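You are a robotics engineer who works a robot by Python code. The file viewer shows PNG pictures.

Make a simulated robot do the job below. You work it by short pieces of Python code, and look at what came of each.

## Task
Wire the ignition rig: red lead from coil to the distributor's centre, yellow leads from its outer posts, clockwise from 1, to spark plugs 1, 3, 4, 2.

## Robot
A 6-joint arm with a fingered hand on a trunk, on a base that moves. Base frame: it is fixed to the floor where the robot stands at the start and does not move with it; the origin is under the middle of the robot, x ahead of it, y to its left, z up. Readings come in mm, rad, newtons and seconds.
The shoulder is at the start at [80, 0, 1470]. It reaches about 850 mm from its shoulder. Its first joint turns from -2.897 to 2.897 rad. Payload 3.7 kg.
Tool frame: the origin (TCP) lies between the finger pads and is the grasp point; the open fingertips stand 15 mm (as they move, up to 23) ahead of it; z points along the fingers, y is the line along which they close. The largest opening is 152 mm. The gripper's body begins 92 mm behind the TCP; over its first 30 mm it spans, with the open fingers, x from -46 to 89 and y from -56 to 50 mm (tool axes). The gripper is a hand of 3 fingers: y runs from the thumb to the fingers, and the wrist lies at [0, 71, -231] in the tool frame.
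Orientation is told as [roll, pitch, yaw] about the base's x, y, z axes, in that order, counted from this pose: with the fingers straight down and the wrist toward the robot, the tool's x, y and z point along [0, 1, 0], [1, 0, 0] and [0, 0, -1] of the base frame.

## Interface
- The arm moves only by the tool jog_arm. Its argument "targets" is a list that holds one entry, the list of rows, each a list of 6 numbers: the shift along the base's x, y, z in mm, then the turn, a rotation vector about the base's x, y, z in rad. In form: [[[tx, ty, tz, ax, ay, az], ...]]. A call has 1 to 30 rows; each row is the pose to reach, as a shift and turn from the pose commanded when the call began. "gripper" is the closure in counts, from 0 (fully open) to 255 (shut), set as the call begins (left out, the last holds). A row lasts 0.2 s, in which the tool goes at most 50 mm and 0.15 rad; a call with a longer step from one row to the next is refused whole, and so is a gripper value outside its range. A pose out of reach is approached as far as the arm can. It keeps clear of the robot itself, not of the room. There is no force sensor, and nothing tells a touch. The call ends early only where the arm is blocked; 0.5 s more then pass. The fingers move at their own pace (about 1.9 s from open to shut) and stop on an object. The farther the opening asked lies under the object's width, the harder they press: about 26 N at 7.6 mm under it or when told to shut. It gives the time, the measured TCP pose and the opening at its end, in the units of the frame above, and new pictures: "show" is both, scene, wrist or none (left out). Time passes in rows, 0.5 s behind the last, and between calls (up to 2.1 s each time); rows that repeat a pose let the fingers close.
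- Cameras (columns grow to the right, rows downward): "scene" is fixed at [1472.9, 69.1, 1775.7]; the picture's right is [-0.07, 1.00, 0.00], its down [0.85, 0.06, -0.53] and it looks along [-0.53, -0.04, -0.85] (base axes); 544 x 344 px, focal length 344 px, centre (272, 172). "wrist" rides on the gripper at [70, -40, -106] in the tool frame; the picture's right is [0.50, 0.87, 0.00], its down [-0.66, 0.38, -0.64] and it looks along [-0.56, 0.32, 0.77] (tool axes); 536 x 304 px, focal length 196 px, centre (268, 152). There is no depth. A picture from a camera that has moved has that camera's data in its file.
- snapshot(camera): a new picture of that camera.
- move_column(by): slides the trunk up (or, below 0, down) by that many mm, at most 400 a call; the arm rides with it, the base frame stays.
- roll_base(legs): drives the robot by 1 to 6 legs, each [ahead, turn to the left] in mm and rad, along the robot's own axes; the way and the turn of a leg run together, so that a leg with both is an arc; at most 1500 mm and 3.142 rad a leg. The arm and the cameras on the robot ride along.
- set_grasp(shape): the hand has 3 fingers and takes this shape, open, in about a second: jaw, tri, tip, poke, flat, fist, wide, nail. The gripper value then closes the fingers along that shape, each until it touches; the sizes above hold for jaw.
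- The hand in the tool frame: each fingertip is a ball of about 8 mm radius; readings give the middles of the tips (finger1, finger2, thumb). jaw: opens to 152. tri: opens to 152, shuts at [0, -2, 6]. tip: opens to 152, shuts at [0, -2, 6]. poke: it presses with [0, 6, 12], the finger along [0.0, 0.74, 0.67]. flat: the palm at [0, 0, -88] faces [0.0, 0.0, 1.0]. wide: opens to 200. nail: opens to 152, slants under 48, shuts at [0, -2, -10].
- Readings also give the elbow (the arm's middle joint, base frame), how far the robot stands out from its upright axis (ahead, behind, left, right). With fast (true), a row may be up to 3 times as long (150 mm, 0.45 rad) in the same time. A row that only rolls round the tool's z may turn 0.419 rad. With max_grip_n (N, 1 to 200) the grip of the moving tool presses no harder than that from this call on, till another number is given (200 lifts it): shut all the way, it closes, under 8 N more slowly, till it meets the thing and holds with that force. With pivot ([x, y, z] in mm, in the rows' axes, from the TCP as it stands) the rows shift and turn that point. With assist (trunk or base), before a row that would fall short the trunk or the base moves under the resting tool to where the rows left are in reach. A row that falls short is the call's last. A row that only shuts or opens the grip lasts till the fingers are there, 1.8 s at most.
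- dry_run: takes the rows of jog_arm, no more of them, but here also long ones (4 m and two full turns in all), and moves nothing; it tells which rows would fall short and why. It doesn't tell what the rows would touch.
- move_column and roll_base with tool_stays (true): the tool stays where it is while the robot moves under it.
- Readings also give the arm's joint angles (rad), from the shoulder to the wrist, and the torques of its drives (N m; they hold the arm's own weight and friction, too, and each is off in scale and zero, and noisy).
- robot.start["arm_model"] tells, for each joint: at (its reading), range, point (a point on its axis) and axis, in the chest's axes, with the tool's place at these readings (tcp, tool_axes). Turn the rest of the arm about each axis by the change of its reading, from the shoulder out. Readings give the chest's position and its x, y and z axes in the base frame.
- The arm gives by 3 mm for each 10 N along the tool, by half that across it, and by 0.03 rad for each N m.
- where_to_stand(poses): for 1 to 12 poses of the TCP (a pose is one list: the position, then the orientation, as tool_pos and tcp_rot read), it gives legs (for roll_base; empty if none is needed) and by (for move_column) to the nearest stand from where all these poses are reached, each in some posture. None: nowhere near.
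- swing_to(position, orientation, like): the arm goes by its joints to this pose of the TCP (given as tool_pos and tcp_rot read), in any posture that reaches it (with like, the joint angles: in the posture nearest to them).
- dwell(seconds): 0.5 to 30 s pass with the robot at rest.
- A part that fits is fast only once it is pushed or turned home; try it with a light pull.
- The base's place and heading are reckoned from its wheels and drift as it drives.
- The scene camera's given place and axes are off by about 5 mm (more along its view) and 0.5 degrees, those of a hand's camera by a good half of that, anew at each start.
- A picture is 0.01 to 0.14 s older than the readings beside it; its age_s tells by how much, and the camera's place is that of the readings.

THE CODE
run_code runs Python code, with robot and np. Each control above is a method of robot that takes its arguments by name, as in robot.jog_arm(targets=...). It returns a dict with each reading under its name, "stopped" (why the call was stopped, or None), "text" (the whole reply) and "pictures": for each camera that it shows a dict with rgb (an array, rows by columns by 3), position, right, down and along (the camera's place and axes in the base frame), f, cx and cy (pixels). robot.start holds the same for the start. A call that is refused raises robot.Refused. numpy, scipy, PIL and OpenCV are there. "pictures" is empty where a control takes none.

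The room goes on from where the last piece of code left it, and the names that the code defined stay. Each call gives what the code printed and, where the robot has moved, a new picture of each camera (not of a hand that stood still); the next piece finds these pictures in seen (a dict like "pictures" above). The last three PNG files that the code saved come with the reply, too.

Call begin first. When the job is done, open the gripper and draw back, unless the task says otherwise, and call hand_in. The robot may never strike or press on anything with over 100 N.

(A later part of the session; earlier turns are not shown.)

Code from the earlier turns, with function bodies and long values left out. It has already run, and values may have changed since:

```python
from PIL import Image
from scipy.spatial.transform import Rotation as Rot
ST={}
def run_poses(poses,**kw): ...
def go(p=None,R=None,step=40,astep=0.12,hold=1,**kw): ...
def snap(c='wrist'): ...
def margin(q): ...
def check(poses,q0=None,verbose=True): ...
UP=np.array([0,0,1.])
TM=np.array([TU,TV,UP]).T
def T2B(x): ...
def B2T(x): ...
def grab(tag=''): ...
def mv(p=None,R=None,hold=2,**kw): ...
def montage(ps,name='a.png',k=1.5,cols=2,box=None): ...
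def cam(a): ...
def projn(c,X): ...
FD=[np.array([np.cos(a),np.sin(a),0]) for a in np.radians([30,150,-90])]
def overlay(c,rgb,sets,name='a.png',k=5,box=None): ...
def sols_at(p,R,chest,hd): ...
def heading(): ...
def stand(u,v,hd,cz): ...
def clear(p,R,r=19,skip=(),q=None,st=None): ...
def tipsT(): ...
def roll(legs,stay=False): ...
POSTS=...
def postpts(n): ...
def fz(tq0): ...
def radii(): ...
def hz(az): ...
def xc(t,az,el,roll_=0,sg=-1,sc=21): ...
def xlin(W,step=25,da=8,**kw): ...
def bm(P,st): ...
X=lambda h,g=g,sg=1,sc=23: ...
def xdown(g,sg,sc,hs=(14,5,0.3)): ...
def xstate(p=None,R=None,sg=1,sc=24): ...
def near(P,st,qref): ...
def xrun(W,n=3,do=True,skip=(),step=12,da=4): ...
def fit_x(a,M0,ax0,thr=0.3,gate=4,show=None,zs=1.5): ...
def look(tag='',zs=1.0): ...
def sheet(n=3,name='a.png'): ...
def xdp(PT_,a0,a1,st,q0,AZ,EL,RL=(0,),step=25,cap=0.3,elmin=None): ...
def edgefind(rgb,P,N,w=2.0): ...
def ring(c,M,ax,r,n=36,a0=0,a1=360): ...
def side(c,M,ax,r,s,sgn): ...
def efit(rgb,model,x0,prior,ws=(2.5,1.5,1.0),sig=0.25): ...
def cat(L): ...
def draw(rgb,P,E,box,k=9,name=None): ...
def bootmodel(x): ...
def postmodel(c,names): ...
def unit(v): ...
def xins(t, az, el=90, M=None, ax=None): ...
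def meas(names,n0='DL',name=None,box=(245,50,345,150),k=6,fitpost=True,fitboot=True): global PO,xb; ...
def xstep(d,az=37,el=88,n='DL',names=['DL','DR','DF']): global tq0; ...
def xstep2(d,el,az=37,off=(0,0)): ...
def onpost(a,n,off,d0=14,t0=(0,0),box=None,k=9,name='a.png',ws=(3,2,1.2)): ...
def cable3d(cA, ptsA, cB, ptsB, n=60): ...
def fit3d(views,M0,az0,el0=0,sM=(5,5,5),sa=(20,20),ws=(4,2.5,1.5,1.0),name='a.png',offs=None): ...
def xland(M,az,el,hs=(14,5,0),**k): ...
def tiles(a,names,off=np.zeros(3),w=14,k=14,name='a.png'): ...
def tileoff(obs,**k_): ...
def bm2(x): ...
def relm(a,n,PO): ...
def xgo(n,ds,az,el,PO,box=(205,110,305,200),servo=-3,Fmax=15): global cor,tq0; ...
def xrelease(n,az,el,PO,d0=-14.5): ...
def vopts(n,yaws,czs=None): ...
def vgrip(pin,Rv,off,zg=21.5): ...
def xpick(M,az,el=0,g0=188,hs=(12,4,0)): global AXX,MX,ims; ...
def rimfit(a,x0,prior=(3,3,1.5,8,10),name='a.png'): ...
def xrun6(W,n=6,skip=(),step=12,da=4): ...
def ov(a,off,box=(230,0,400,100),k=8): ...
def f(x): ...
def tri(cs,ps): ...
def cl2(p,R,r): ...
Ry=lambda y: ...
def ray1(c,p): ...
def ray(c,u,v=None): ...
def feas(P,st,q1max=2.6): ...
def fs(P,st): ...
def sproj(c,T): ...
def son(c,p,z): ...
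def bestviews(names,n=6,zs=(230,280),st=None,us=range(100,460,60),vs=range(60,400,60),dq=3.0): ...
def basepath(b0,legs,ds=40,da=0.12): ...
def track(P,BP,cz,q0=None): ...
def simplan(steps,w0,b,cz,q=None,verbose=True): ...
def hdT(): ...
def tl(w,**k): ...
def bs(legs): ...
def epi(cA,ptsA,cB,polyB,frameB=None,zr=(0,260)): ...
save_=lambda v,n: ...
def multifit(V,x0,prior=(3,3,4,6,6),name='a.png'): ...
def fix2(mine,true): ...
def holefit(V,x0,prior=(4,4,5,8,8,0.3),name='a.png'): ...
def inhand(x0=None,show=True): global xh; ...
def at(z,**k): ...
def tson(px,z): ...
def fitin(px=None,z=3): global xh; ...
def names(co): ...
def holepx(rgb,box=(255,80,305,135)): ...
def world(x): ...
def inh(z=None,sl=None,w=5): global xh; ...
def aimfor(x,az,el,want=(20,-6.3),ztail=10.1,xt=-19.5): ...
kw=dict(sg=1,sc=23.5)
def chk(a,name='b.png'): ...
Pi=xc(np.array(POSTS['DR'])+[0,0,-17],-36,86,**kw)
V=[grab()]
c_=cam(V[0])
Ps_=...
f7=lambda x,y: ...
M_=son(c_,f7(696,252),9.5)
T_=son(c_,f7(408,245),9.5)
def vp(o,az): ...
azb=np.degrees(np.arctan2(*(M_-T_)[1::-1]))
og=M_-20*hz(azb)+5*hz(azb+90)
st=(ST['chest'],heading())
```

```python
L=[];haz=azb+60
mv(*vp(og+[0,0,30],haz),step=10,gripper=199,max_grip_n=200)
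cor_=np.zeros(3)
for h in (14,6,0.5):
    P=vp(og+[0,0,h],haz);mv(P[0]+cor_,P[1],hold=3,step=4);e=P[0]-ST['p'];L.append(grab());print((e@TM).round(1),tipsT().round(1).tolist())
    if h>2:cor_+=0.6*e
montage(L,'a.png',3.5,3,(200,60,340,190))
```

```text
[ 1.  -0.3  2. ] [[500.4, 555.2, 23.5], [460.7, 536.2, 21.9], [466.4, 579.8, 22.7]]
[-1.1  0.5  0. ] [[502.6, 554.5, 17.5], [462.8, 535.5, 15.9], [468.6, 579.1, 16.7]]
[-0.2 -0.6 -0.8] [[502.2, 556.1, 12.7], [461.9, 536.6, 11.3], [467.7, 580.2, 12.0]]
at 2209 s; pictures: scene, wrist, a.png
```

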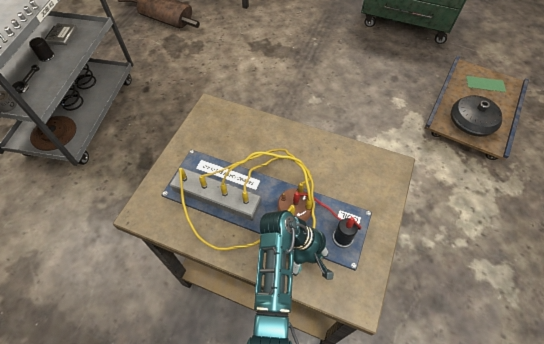

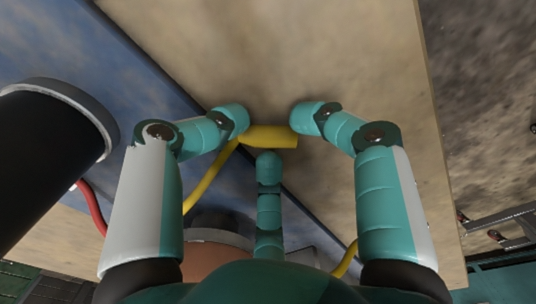

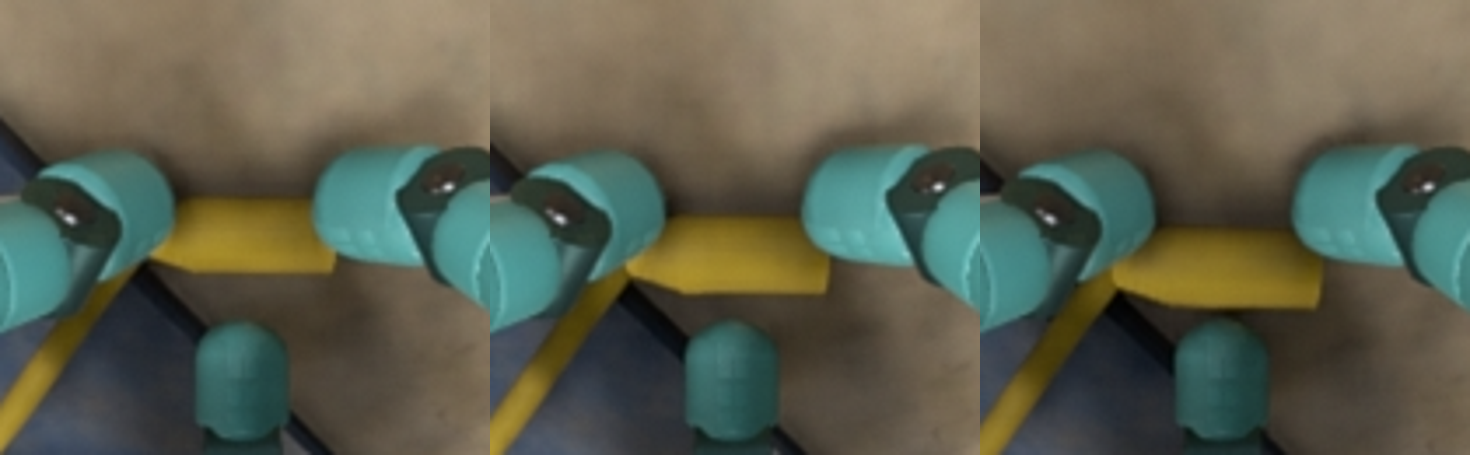

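```python
L=[]
mv(ST['cp']-UP*1.5,hold=1,step=2)
go(gripper=255,max_grip_n=2.5,hold=3);go(gripper=255,max_grip_n=4.5,hold=2);L.append(grab());print(radii())
o1=B2T(ST['cp']);Tt=np.array([467,572,9.5])
o2=Tt+Rot.from_euler('z',57,degrees=True).apply(og-T_);o2[2]=o1[2];print(o1,o2)
if radii()[1]>16:
    mv(*vp(o1+[4,0,4],haz),hold=0,step=3)
    mv(*vp(o2+[0,0,4],haz+57),hold=1,step=4,astep=0.08);L.append(grab());print(radii())
    mv(*vp(o2,haz+57),hold=2,step=2);L.append(grab());print(radii(),tipsT().round(1))
montage(L,'a.png',3.5,3,(200,60,340,190))
```

```text
[15.7 20.  18. ]
[477.05 556.95  16.76] [486.74 584.76  16.76]
[17.1 20.  19.2]
[17.2 20.  19.2] [[498.2 597.1  12.3]
 [494.1 565.9  11. ]
 [467.6 587.9  10.8]]
at 2218 s; pictures: scene, wrist, a.png
```

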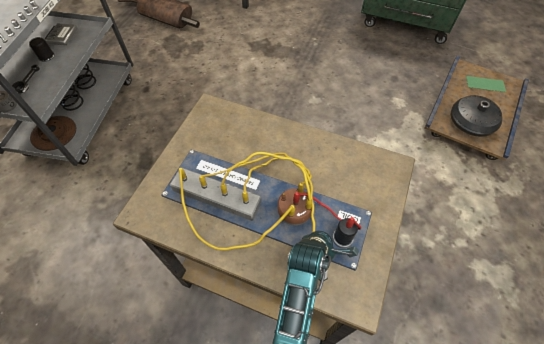

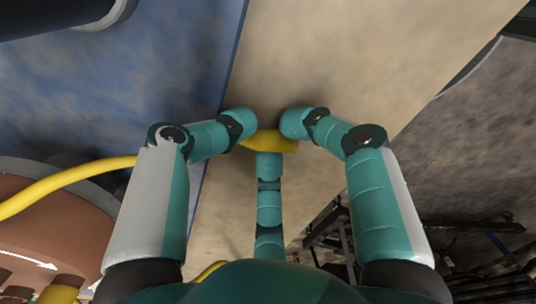

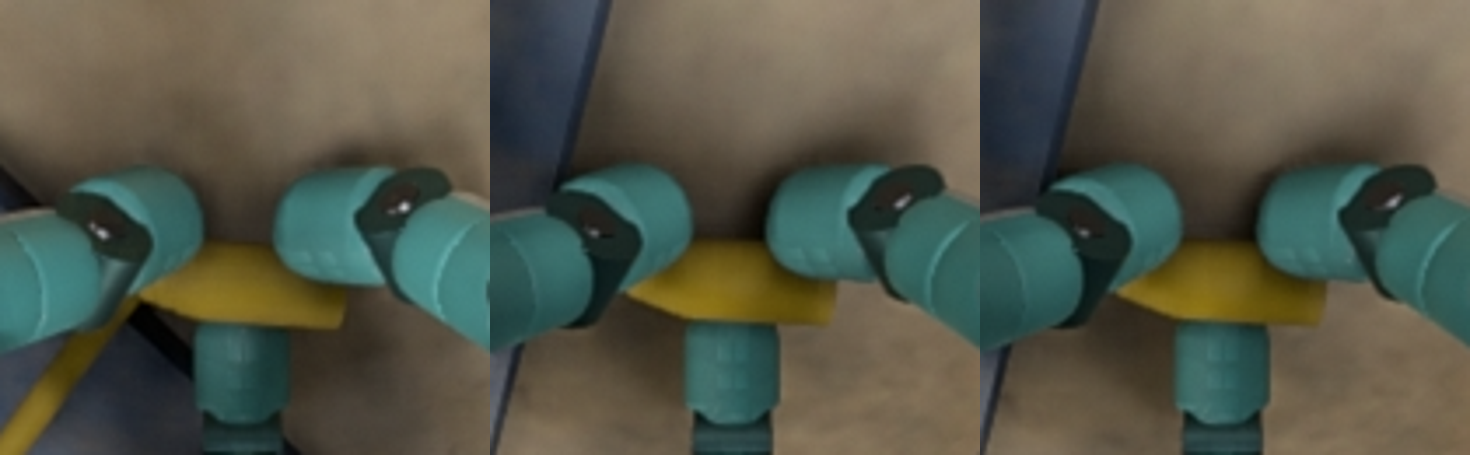

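```python
L=[]
go(gripper=211,max_grip_n=200,hold=3);L.append(grab())
mv(ST['cp']+UP*3,hold=2,step=1.5,gripper=200);L.append(grab())
mv(ST['cp']+UP*14,hold=0,step=4);mv(ST['cp']+UP*25+TM@np.array([12,0,0]),hold=1,step=7)
mv(*xc([520,585,55],30,0,**kw),step=8,astep=0.1);L.append(grab())
montage(L,'a.png',3.5,3,(200,60,340,190))
```

```text
at 2225 s; pictures: scene, wrist, a.png
```

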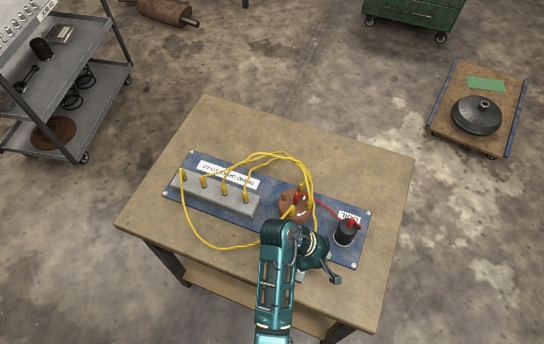

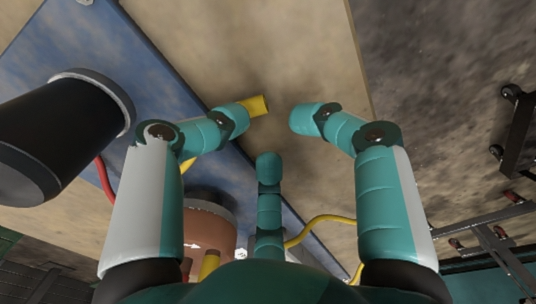

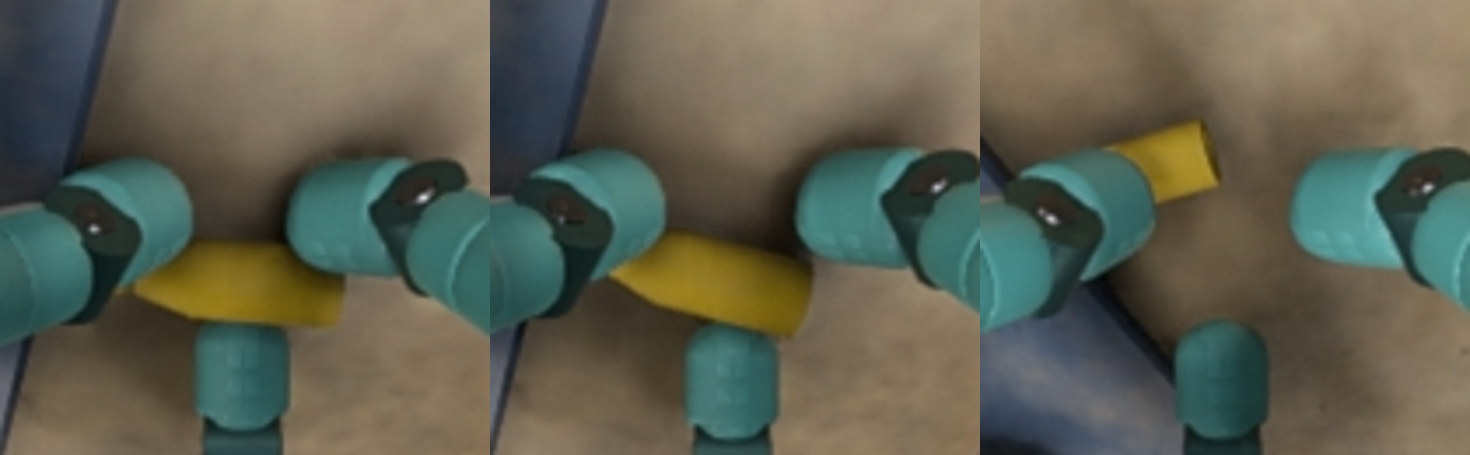

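```python
mv(*xc([505,600,60],30,0,**kw),step=8,astep=0.1);V=[grab()]
montage(V,'a.png',7,1,(200,60,340,180))
```

```text
at 2226 s; pictures: scene, wrist, a.png
```

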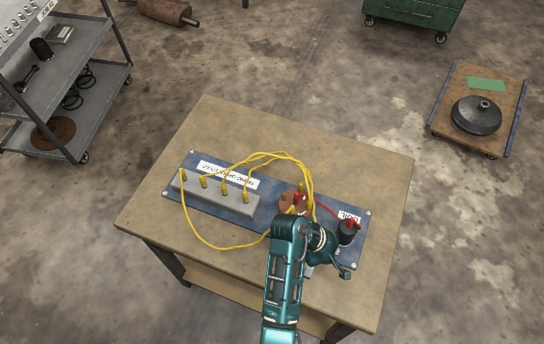

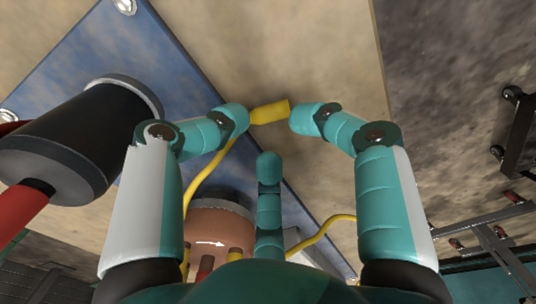

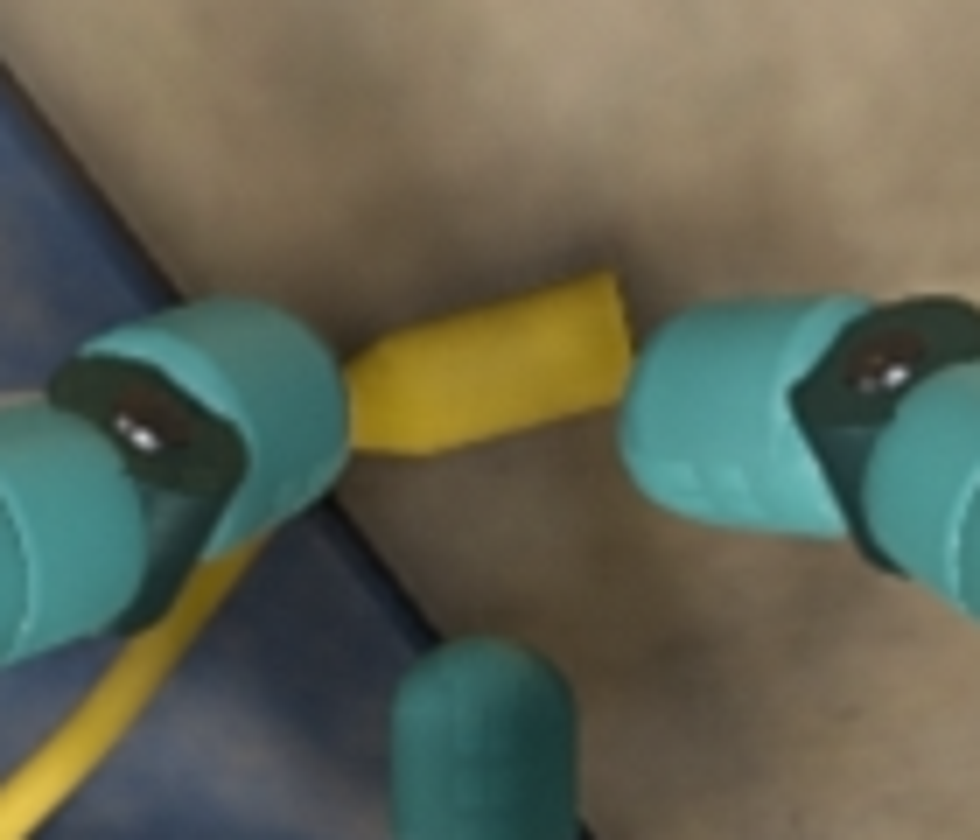

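```python
c_=cam(V[0]);f7=lambda x,y:(200+x/7,60+y/7)
M_=son(c_,f7(622,338),9.5);S_=son(c_,f7(412,392),9.5);azb=np.degrees(np.arctan2(*(M_-S_)[1::-1]));print(M_,S_,azb,np.linalg.norm(M_-S_),M_-41*hz(azb))
for az_ in (azb,azb+8,azb+16):
    p,R=xc(M_-22*hz(azb)+22*hz(az_),az_,0,sg=1,sc=22)
    print(round(az_),[B2T(p+R@np.r_[d[:2]*r_,6]).round(1)[:2].tolist() for r_ in (21.5,) for d in FD])
```

```text
[497.27 571.2    9.5 ] [469.34 578.04   9.5 ] -13.763861929618383 28.75705342163913 [457.45 580.95   9.5 ]
-14 [[490.3, 557.0], [454.1, 565.9], [479.9, 592.7]]
-6 [[492.9, 559.2], [455.8, 562.9], [477.6, 593.1]]
2 [[495.1, 561.7], [457.9, 560.3], [475.2, 593.2]]
at 2226 s; pictures: none, as the robot has not moved
```

```python
def pathmin(W,st):
    Ps=xlin(W,step=15,da=5,**kw);q=feas(Ps[0],st)[1]
    if q is None:return None
    m=9
    for P in Ps:
        so=sols_at(*P,*st)
        if not len(so):return None
        q2=min(so,key=lambda s:np.abs(s-q).max())
        if np.abs(q2-q).max()>0.7:return None
        q=q2;m=min(m,margin(q),abs(q[5])-0.15)
    return round(float(m),2)
W_=[[497,571,8,-14,0],[500,565,100,-16,15],[470,520,200,-22,48],[420,450,210,-30,70],[385,432,180,-33,81],[358,449,135,-36,86],[353,452,88,-36,86]]
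for cz in (1280,1340):
  for v_ in (400,330,260):
    print(cz,v_,[pathmin(W_,stand(947,v_,hd_,cz)) for hd_ in (-1.555,-2.0,-2.5)])
```

```text
1280 400 [0.18, 0.12, 0.05]
1280 330 [0.3, 0.24, 0.16]
1280 260 [None, 0.37, 0.28]
1340 400 [0.32, 0.27, 0.2]
1340 330 [None, 0.39, 0.32]
1340 260 [None, None, 0.45]
at 2226 s; pictures: none, as the robot has not moved
```

```python
mv(*xc([520,585,75],25,0,**kw),step=8,astep=0.1)
b_now=(*B2T(ST['chest'])[:2],hdT())
print(simplan([('base',[[250,0]]),('tool',[520,575,75,0,0]),('base',[[120,-0.02],[0,-0.43]])],xstate(**kw),b_now,ST['chest'][2],q=ST['q']))
roll([[250,0]],stay=True)
mv(*xc([520,575,75],0,0,**kw),step=8,astep=0.1)
roll([[120,-0.02],[0,-0.43]],stay=True)
a1=grab();chk(a1)
```

```text
base [[250, 0]] m 0.22 (65.5, 'table') base [950.1, 461.1, -1.6] q [ 1.9  0.5  1.5 -0.5 -1.5 -2.4]
tool [520, 575, 75, 0, 0] m 0.31 (63.5, 'DF') base [950.1, 461.1, -1.6] q [ 1.8  0.6  1.4 -0.7 -1.7 -2. ]
base [[120.0, -0.02], [0.0, -0.43]] m 0.38 (63.7, 'DF') base [950.9, 341.1, -2.0] q [ 1.6  0.6  1.3 -0.6 -1.5 -2.2]
0.21898280459091213
base [952.34 460.51 518.45] hd -1.547 tool [500.76 564.93  80.25] q [ 1.88  0.48  0.    1.53 -0.5  -1.51 -2.39] None
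base [954.23 333.24 518.05] hd -1.999 tool [496.41 571.9   79.55] q [ 1.66  0.62  0.    1.27 -0.59 -1.51 -2.16] None
at 2242 s; pictures: scene, wrist, b.png
```

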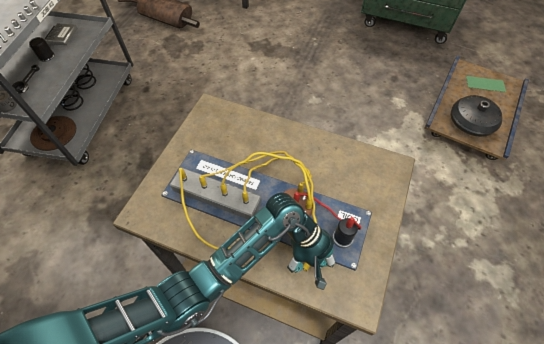

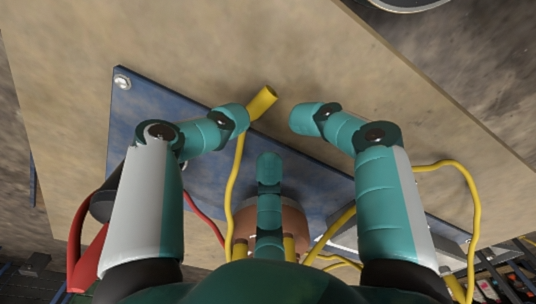

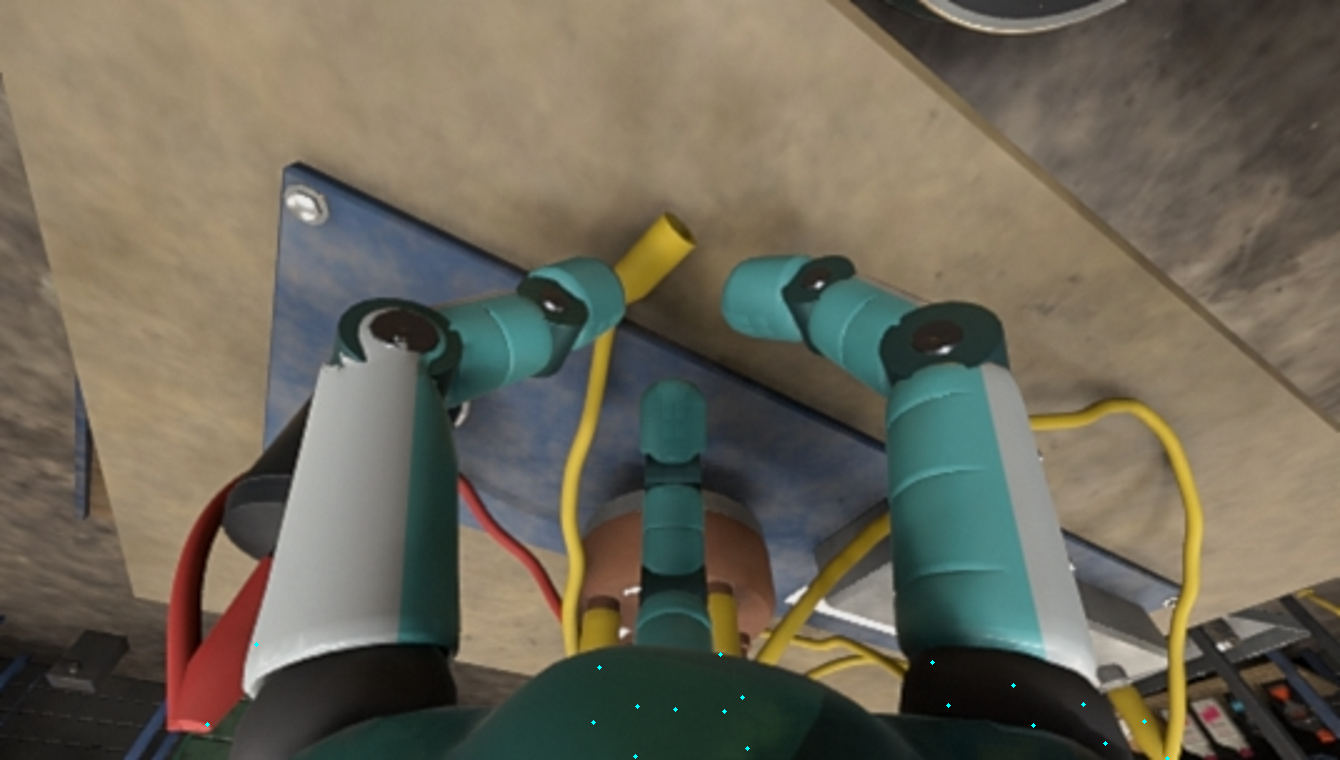

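```python
def tl0(W,n=100,**k):
    w0=np.r_[xstate(**kw),0];W=[np.r_[w,0] if len(w)==5 else np.array(w,float) for w in W]
    w0[3]=W[0][3]+(w0[3]-W[0][3]+180)%360-180
    Ps=xlin([w0]+W,step=14,da=5,**kw)[1:];Q=check(Ps)
    if Q is None:raise Exception('path')
    cl=min(clear(*P,22,q=q,**k)[:2] for P,q in zip(Ps,Q));print('clear',cl)
    if cl[0]<0:raise Exception('clear')
    run_poses(Ps+[Ps[-1]]*2);return grab()
S1=tl0([[525,565,150,-10,15],[500,520,220,-22,40]])
S2=tl0([[470,430,215,-30,45]])
S3=tl0([[420,410,205,-33,70]])
montage([S1,S2,S3],'a.png',2.2,1)
```

```text
ok; min margin 0.24 end [ 1.55  0.43  0.    2.1  -0.7  -1.76 -1.75]
clear (65.6, 'DF')
ok; min margin 0.15 end [ 1.22  0.41  0.    2.05 -1.01 -1.86 -1.45]
clear (110.1, 'DF')
ok; min margin 0.20 end [ 1.06  0.27  0.    1.86 -1.25 -1.56 -0.82]
clear (92.3, 'P1')
at 2249 s; pictures: scene, wrist
```

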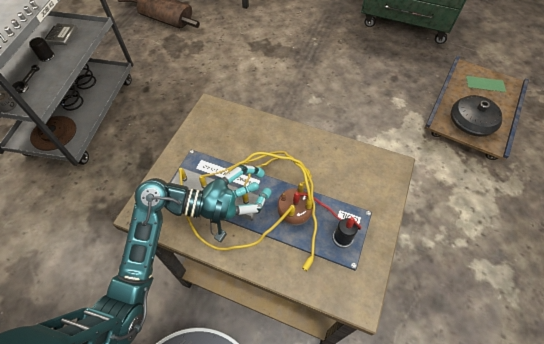

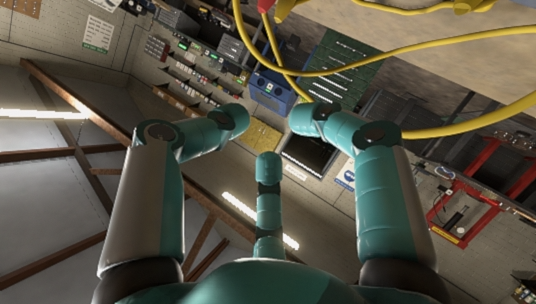

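```python
montage([S1,S2],'a.png',2.2,1)
sc_=snap('scene');montage([sc_],'b.png',5,1,(160,130,380,290))
```

```text
at 2249 s; pictures: a.png, b.png
```

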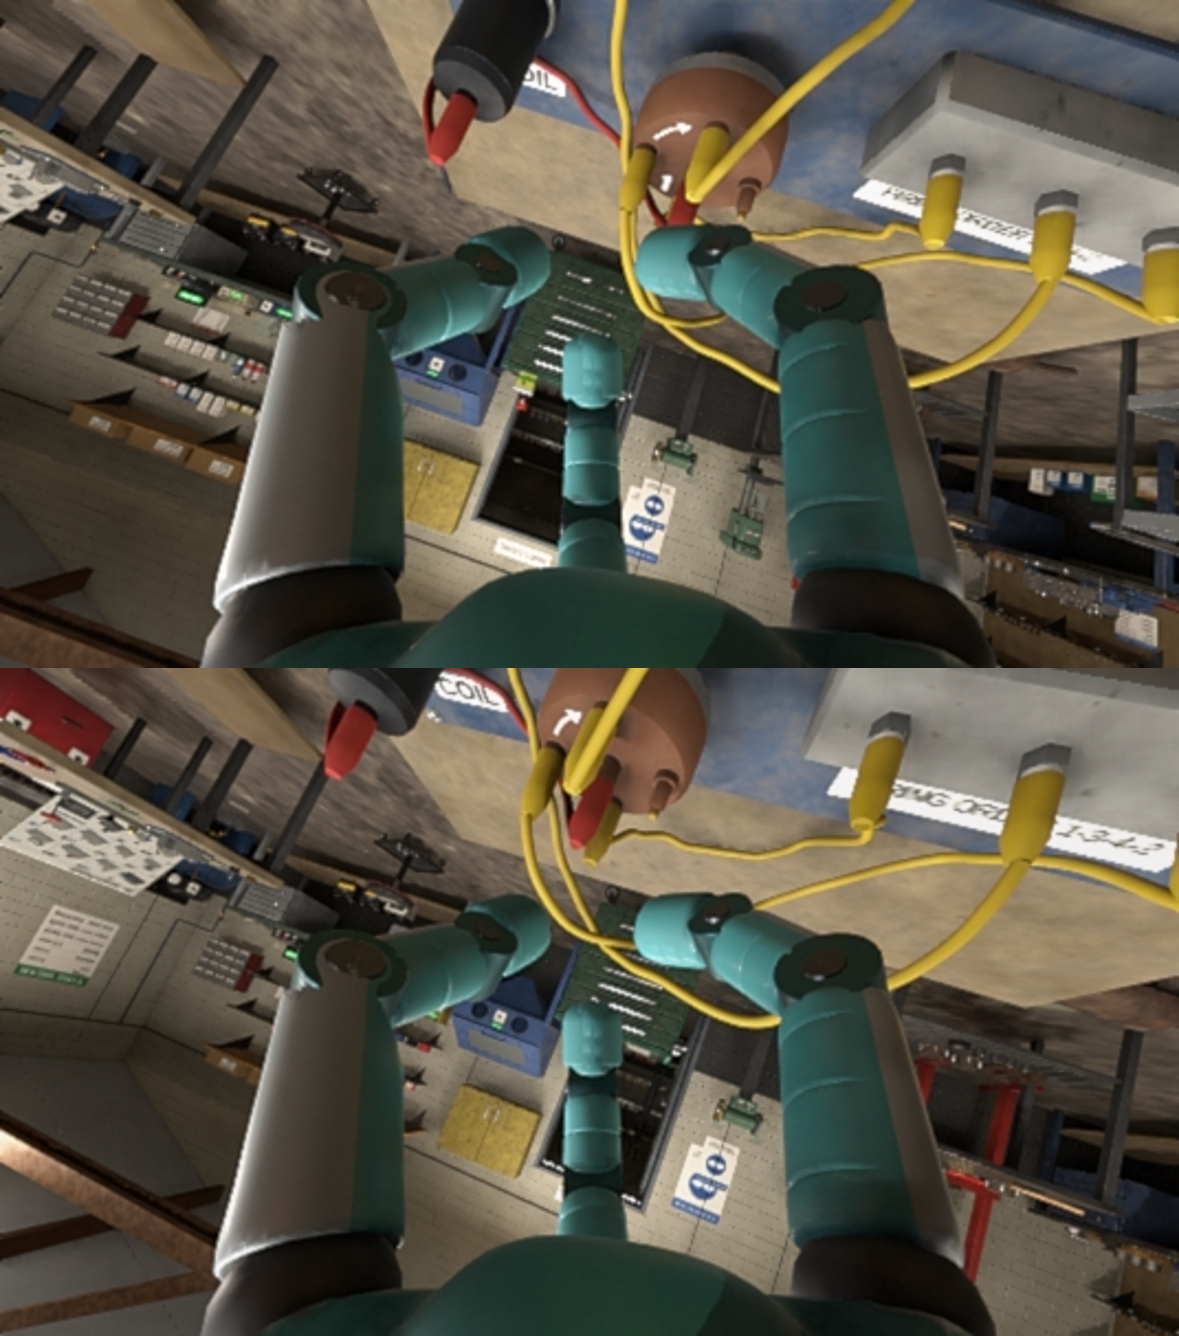

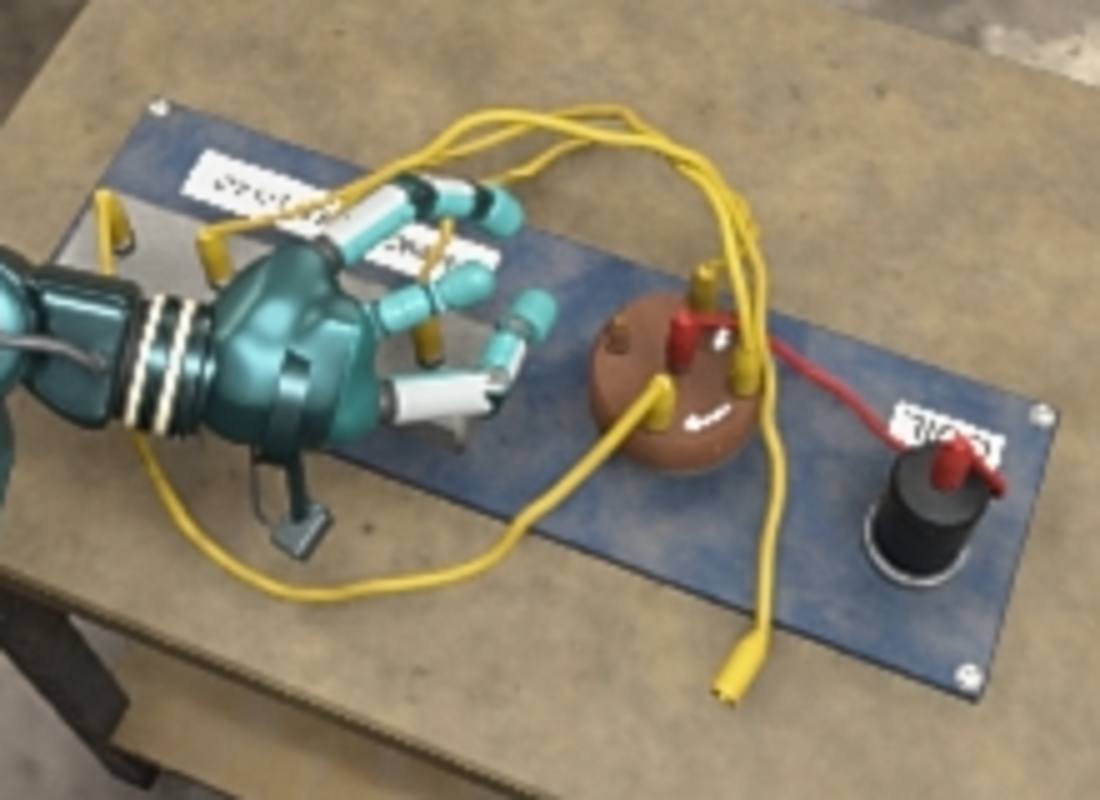

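```python
S4=tl0([[385,432,175,-34,81],[368,442,140,-36,86]])
chk(S4,'b.png')
c_=cam(S4);print(projn(c_,T2B(POSTS['DR'])))
Image.fromarray(overlay(c_,S4['rgb'],[(p,(0,255,255),True) for p in postpts('DR')],None,7,(220,20,360,150))).save('a.png')
```

```text
ok; min margin 0.50 end [ 1.1   0.34  0.    1.26 -1.51 -1.37 -0.08]
clear (20.0, 'P1')
[[311.75  49.27]]
at 2251 s; pictures: scene, wrist, b.png, a.png
```

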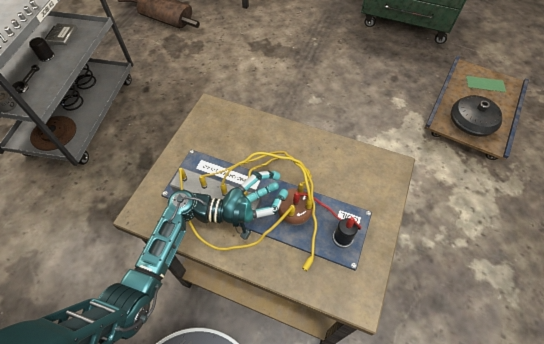

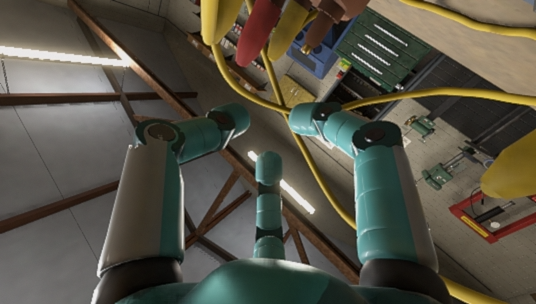

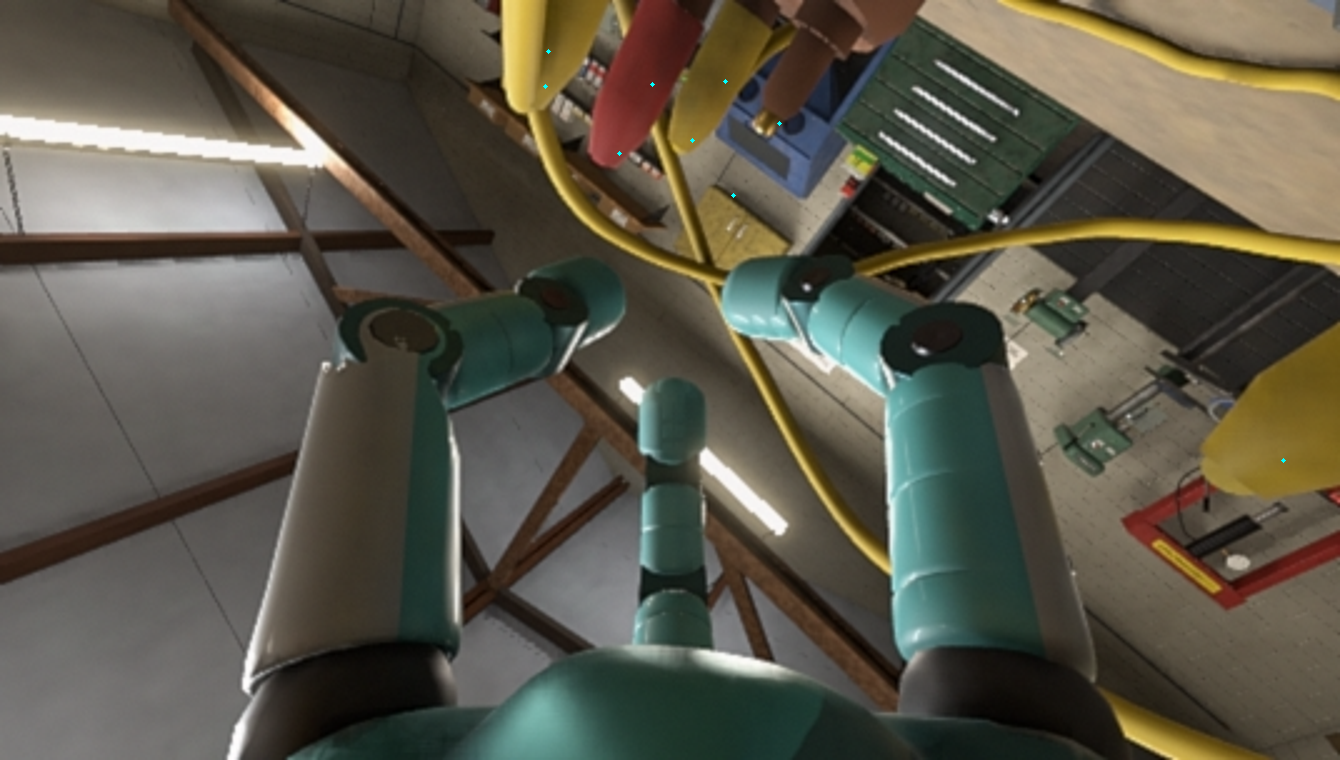

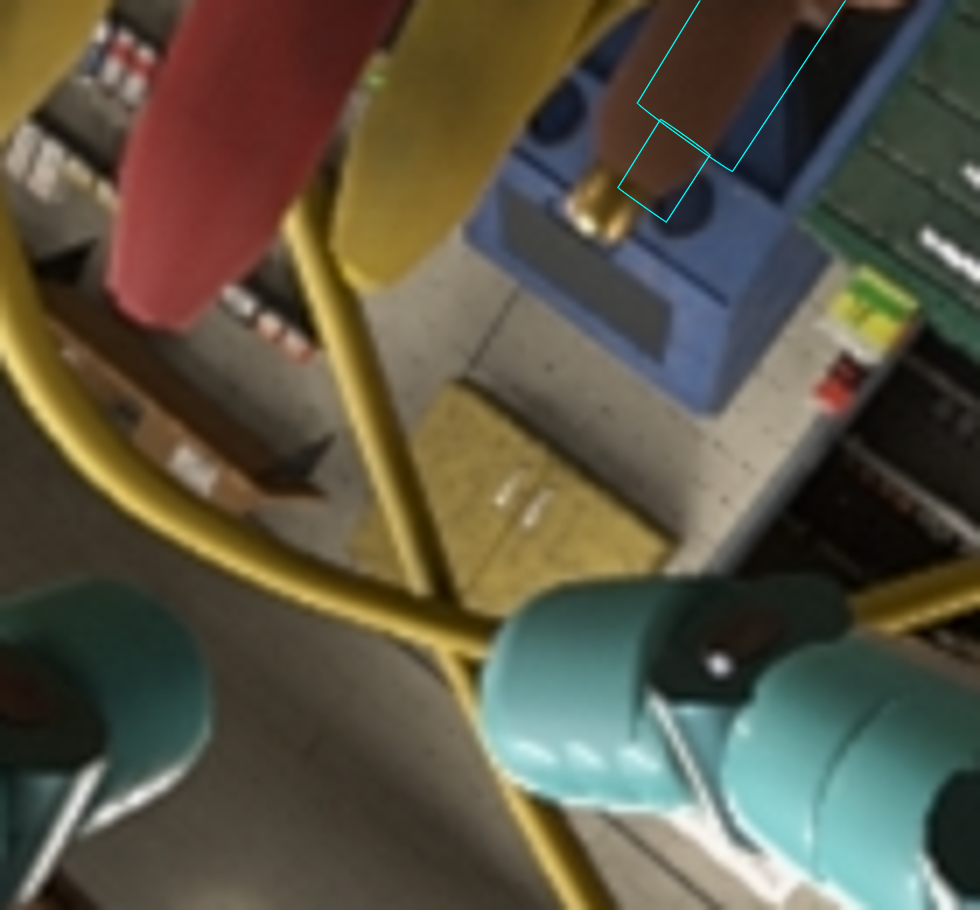

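```python
def tri3(cs,pxs):
    A=np.zeros((3,3));b=np.zeros(3)
    for c,p in zip(cs,pxs):
        d=unit(ray1(c,p));Mx=np.eye(3)-np.outer(d,d);A+=Mx;b+=Mx@c['position']
    X=np.linalg.solve(A,b);return B2T(X),[np.round(projn(c,X)[0]-p,1).tolist() for c,p in zip(cs,pxs)]
X_,res_=tri3([cam(S1),cam(S2),cam(S4)],[(741/2.2,221/2.2),(652/2.2,150/2.2),(304.7,52.6)]);print(X_-POSTS['DR'],res_)
PO=X_-POSTS['DR'];ims=[];xb=np.array([22,-8.5,4.5,0.1,0.0])
meas(['DR'],'DR',box=(270,10,350,90),fitboot=False,k=9);ims[-1].shape;Image.fromarray(ims[-1]).save('a.png')
```

```text
[2.13 1.67 4.38] [[-0.7, -0.3], [0.7, -0.2], [-0.3, 1.4]]
post off [2.3 1.8 4.5] boot [22.  -8.5  4.5  0.1  0. ] mouth-pin [16.  -9.  31.3] axis [-0.12 -0.04  0.99]
at 2251 s; pictures: a.png
```

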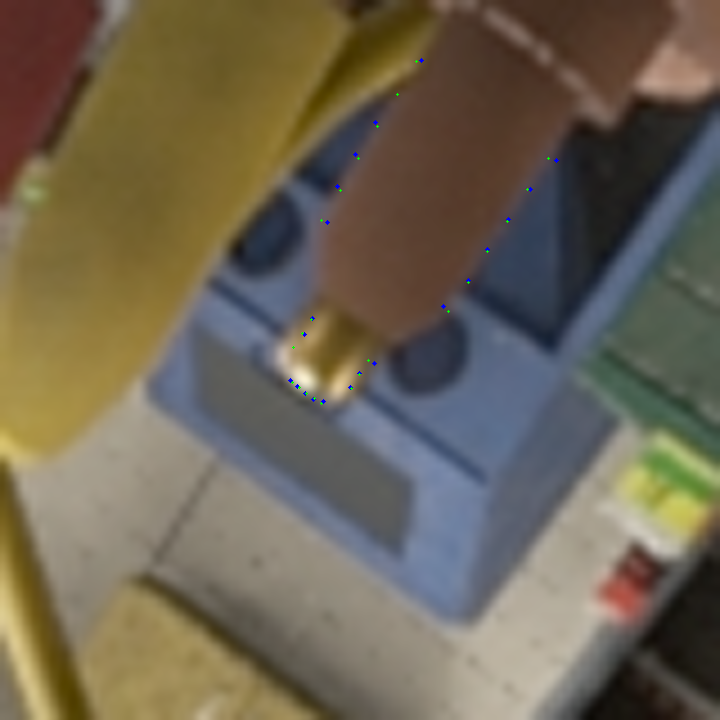

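```python
PO_DR=PO.copy()
tl0([[385,432,180,-33,81],[430,440,215,-28,65],[485,510,210,-18,42],[515,560,130,-10,12],[505,572,50,-8,0]])
V=[grab()];V.append(tl0([[500,580,38,-14,0]]))
montage(V,'a.png',6,2,(200,60,320,170))
```

```text
ok; min margin 0.30 end [ 1.63  0.7   0.    1.03 -0.65 -1.47 -1.94]
clear (26.0, 'P1')
ok; min margin 0.55 end [ 1.64  0.77  0.    0.84 -0.68 -1.44 -1.8 ]
clear (21.6, 'plate')
at 2259 s; pictures: scene, wrist, a.png
```

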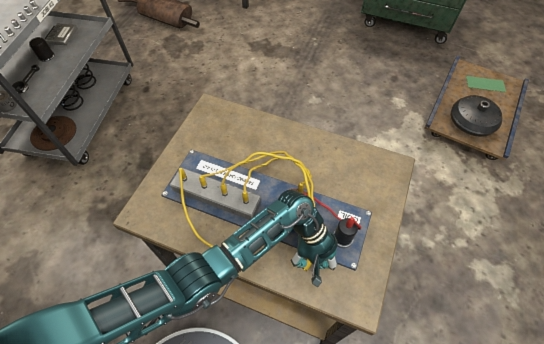

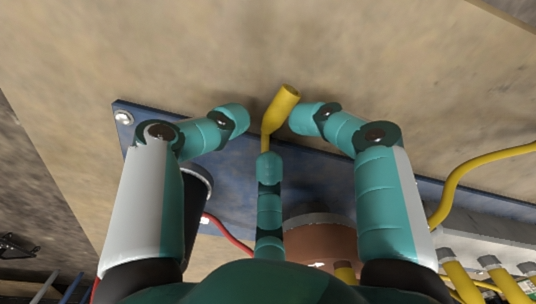

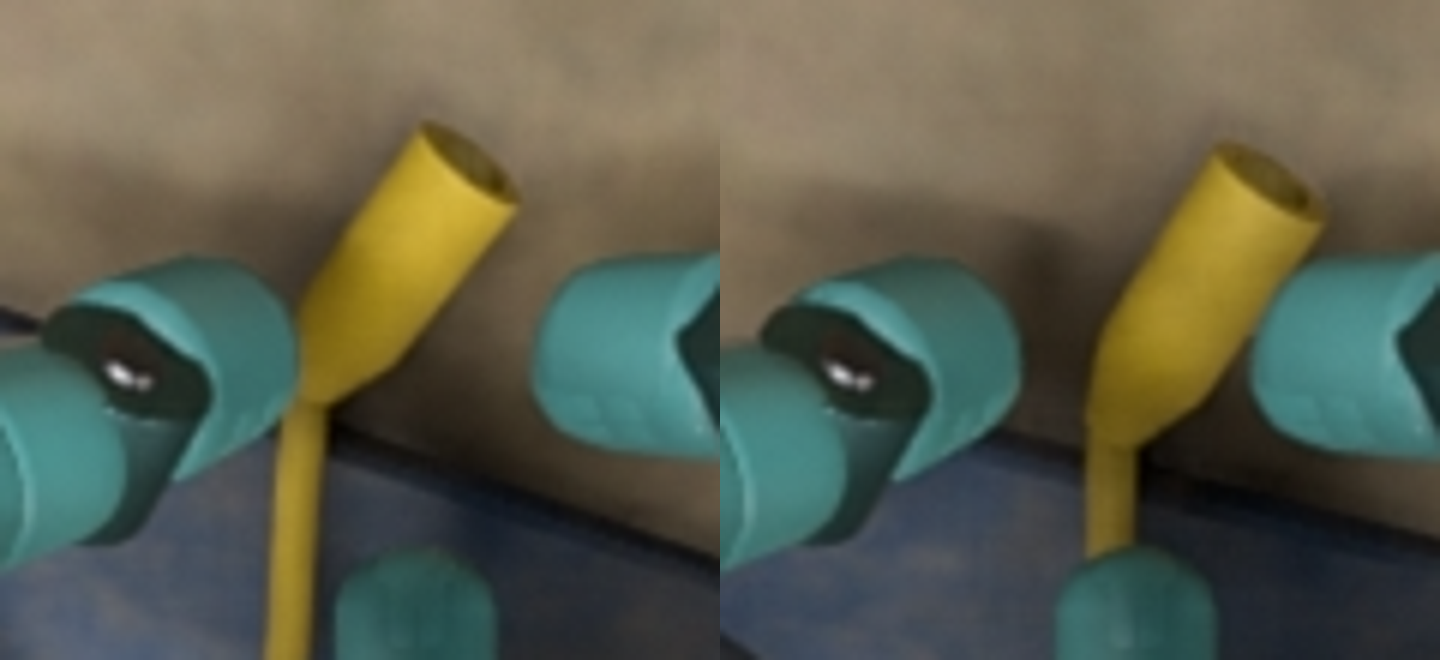

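```python
f6=lambda x,y:(200+x/6,60+y/6)
for v,h,t in zip(V,[f6(470,162),f6(1273-720,183)],[f6(303,395),f6(1112-720,428)]):
    Ma=son(cam(v),h,9.5);Ta=son(cam(v),t,9.5);print(Ma.round(1),Ta.round(1),np.degrees(np.arctan2(*(Ma-Ta)[1::-1])))
print([son(cam(V[1]),f6(x-720,y),1).round(1) for x,y in [(1000,432),(1160,468),(1430,541)]],[son(cam(V[1]),f6(x-720,y),7.5).round(1) for x,y in [(1000,455),(1160,495),(1430,570)]])
xf=holefit(V,[*Ma[:2],9.5,np.degrees(np.arctan2(*(Ma-Ta)[1::-1])),0],prior=(4,4,1.5,8,2,0.1))
```

```text
[501.5 572.2   9.5] [458.6 580.8   9.5] -11.450189900975364
[500.8 572.6   9.5] [460.2 581.8   9.5] -12.669445844002448
[array([449.1, 596.5,   1. ]), array([449.6, 571. ,   1. ]), array([448. , 523.9,   1. ])] [array([449.6, 596. ,   7.5]), array([449.2, 571. ,   7.5]), array([447. , 524.8,   7.5])]
[502.2 572.9  12.4  -9.7  -8.4   5.3] [0.6 0.6 0.9 0.4 1.1 0.1] [ 0.2 -0.5  0.2 -0.2  0.5  0. ]
at 2259 s; pictures: a.png
```

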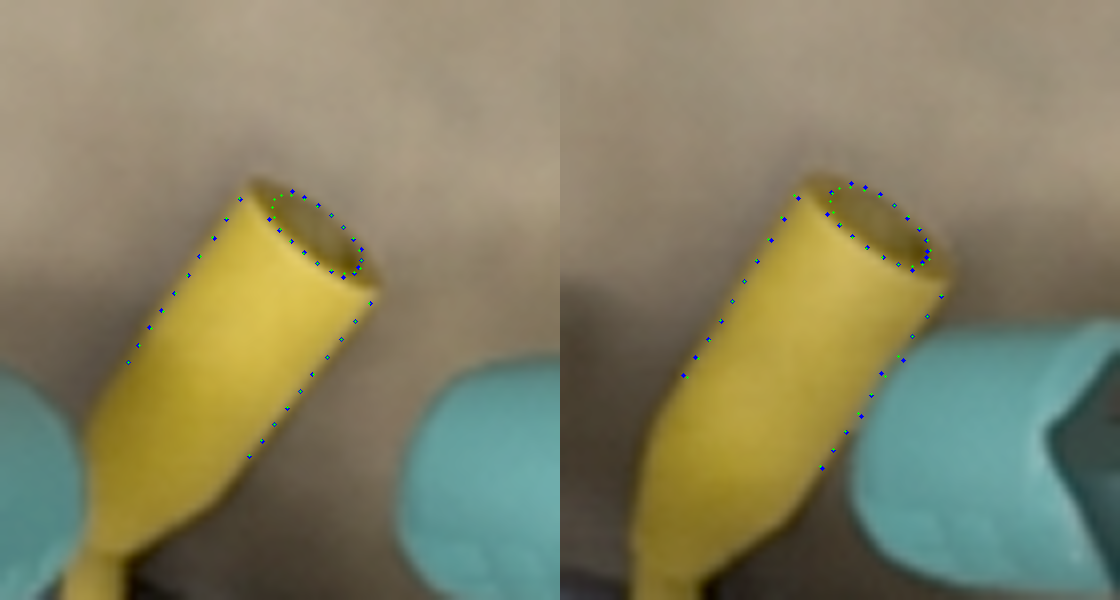

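```python
kw=dict(sg=1,sc=20);azp=-13
Mt=np.array([501.1,572.4,10.0]);Mt+=1.2*hz(azp-90)
p_,R_=xc(Mt,azp,0,**kw);print([B2T(p_+R_@np.r_[d[:2]*22,6]).round(1).tolist() for d in FD])
xland(Mt,azp,0,hs=(18,11),gripper=203,max_grip_n=200)
ims=[];xh=np.array([20,-6,15.5,0.02,0.0]);inhand();sheet(1)
```

```text
[[496.4, 556.1, 9.5], [459.2, 564.7, 9.5], [485.2, 592.6, 9.5]]
h 18 err [-0.9  0.2 -1.1] tips z [28.7 28.3 28.2] [24.3 23.8 23.8]
h 11 err [-2.4 -0.4  0.2] tips z [20.4 20.  19.9] [24.3 23.8 23.8]
in hand [20.1  -5.97 17.06 -0.   -0.01] rms 0.31 [24.3 23.8 23.8] [5.9 6.2 6.4] [20.4 20.  19.9]
at 2262 s; pictures: scene, wrist, a.png
```

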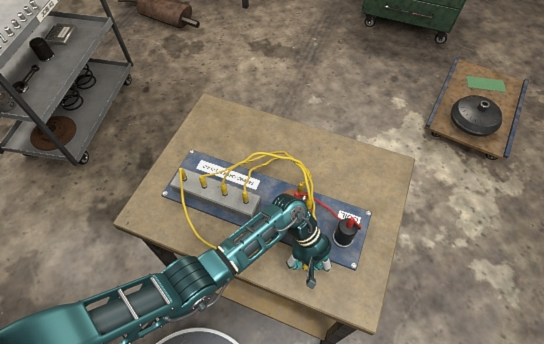

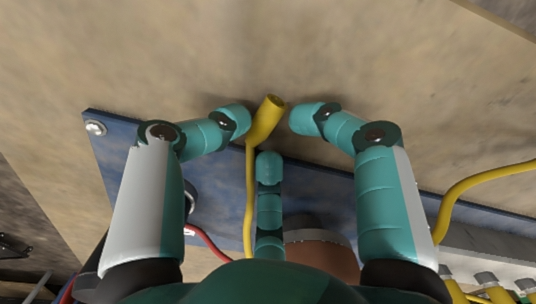

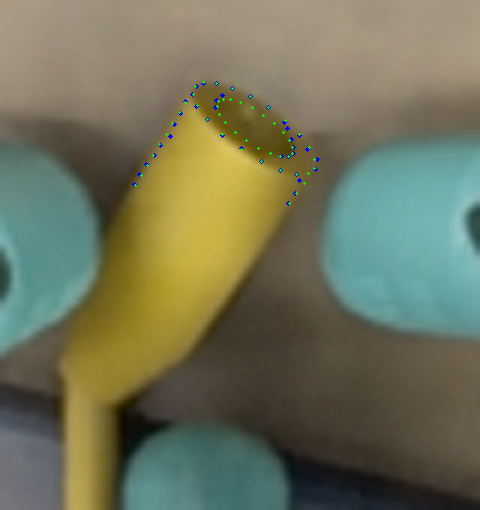

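```python
ims=[];tq0=np.array(ST['r']['joint torques'])
mv(ST['cp']-UP*6,hold=2,step=2,gripper=209);xh[2]-=6.5;inhand();print(fz(tq0).round(1))
for i in range(3):
    mv(ST['cp']-UP*2,hold=2,step=2);xh[2]-=1.7;inhand();F_=fz(tq0);print(F_.round(1),tipsT().round(1).tolist())
    if F_[2]>3:break
sheet(2)
```

```text
in hand [22.52 -7.96  4.65 -0.03 -0.1 ] rms 0.42 [22.9 21.7 22.9] [5.5 6.  6.1] [15.8 15.2 15.2]
[ 0.4 -0.1  0.2]
in hand [22.73 -9.21  0.9  -0.04 -0.22] rms 0.39 [22.9 20.9 22. ] [5.5 6.3 6.1] [13.7 12.8 13.1]
[0.4 0.7 0.8] [[496.8, 556.3, 13.7], [459.6, 564.7, 12.8], [484.2, 592.8, 13.1]]
in hand [18.53 -6.83  7.27 -0.06 -0.29] rms 0.37 [22.9 21.  22. ] [5.5 5.6 6.1] [13.3 13.1 12.6]
[0.9 0.1 1.8] [[497.7, 557.0, 13.3], [460.3, 565.8, 13.1], [485.1, 593.4, 12.6]]
in hand [17.46 -6.66  7.14 -0.05 -0.43] rms 0.27 [22.9 20.7 22. ] [5.5 6.6 6.1] [13.3 12.3 12.7]
[ 1.4 -0.2  2.9] [[499.5, 557.7, 13.3], [462.6, 565.8, 12.3], [486.8, 594.2, 12.7]]
at 2266 s; pictures: scene, wrist, a.png
```

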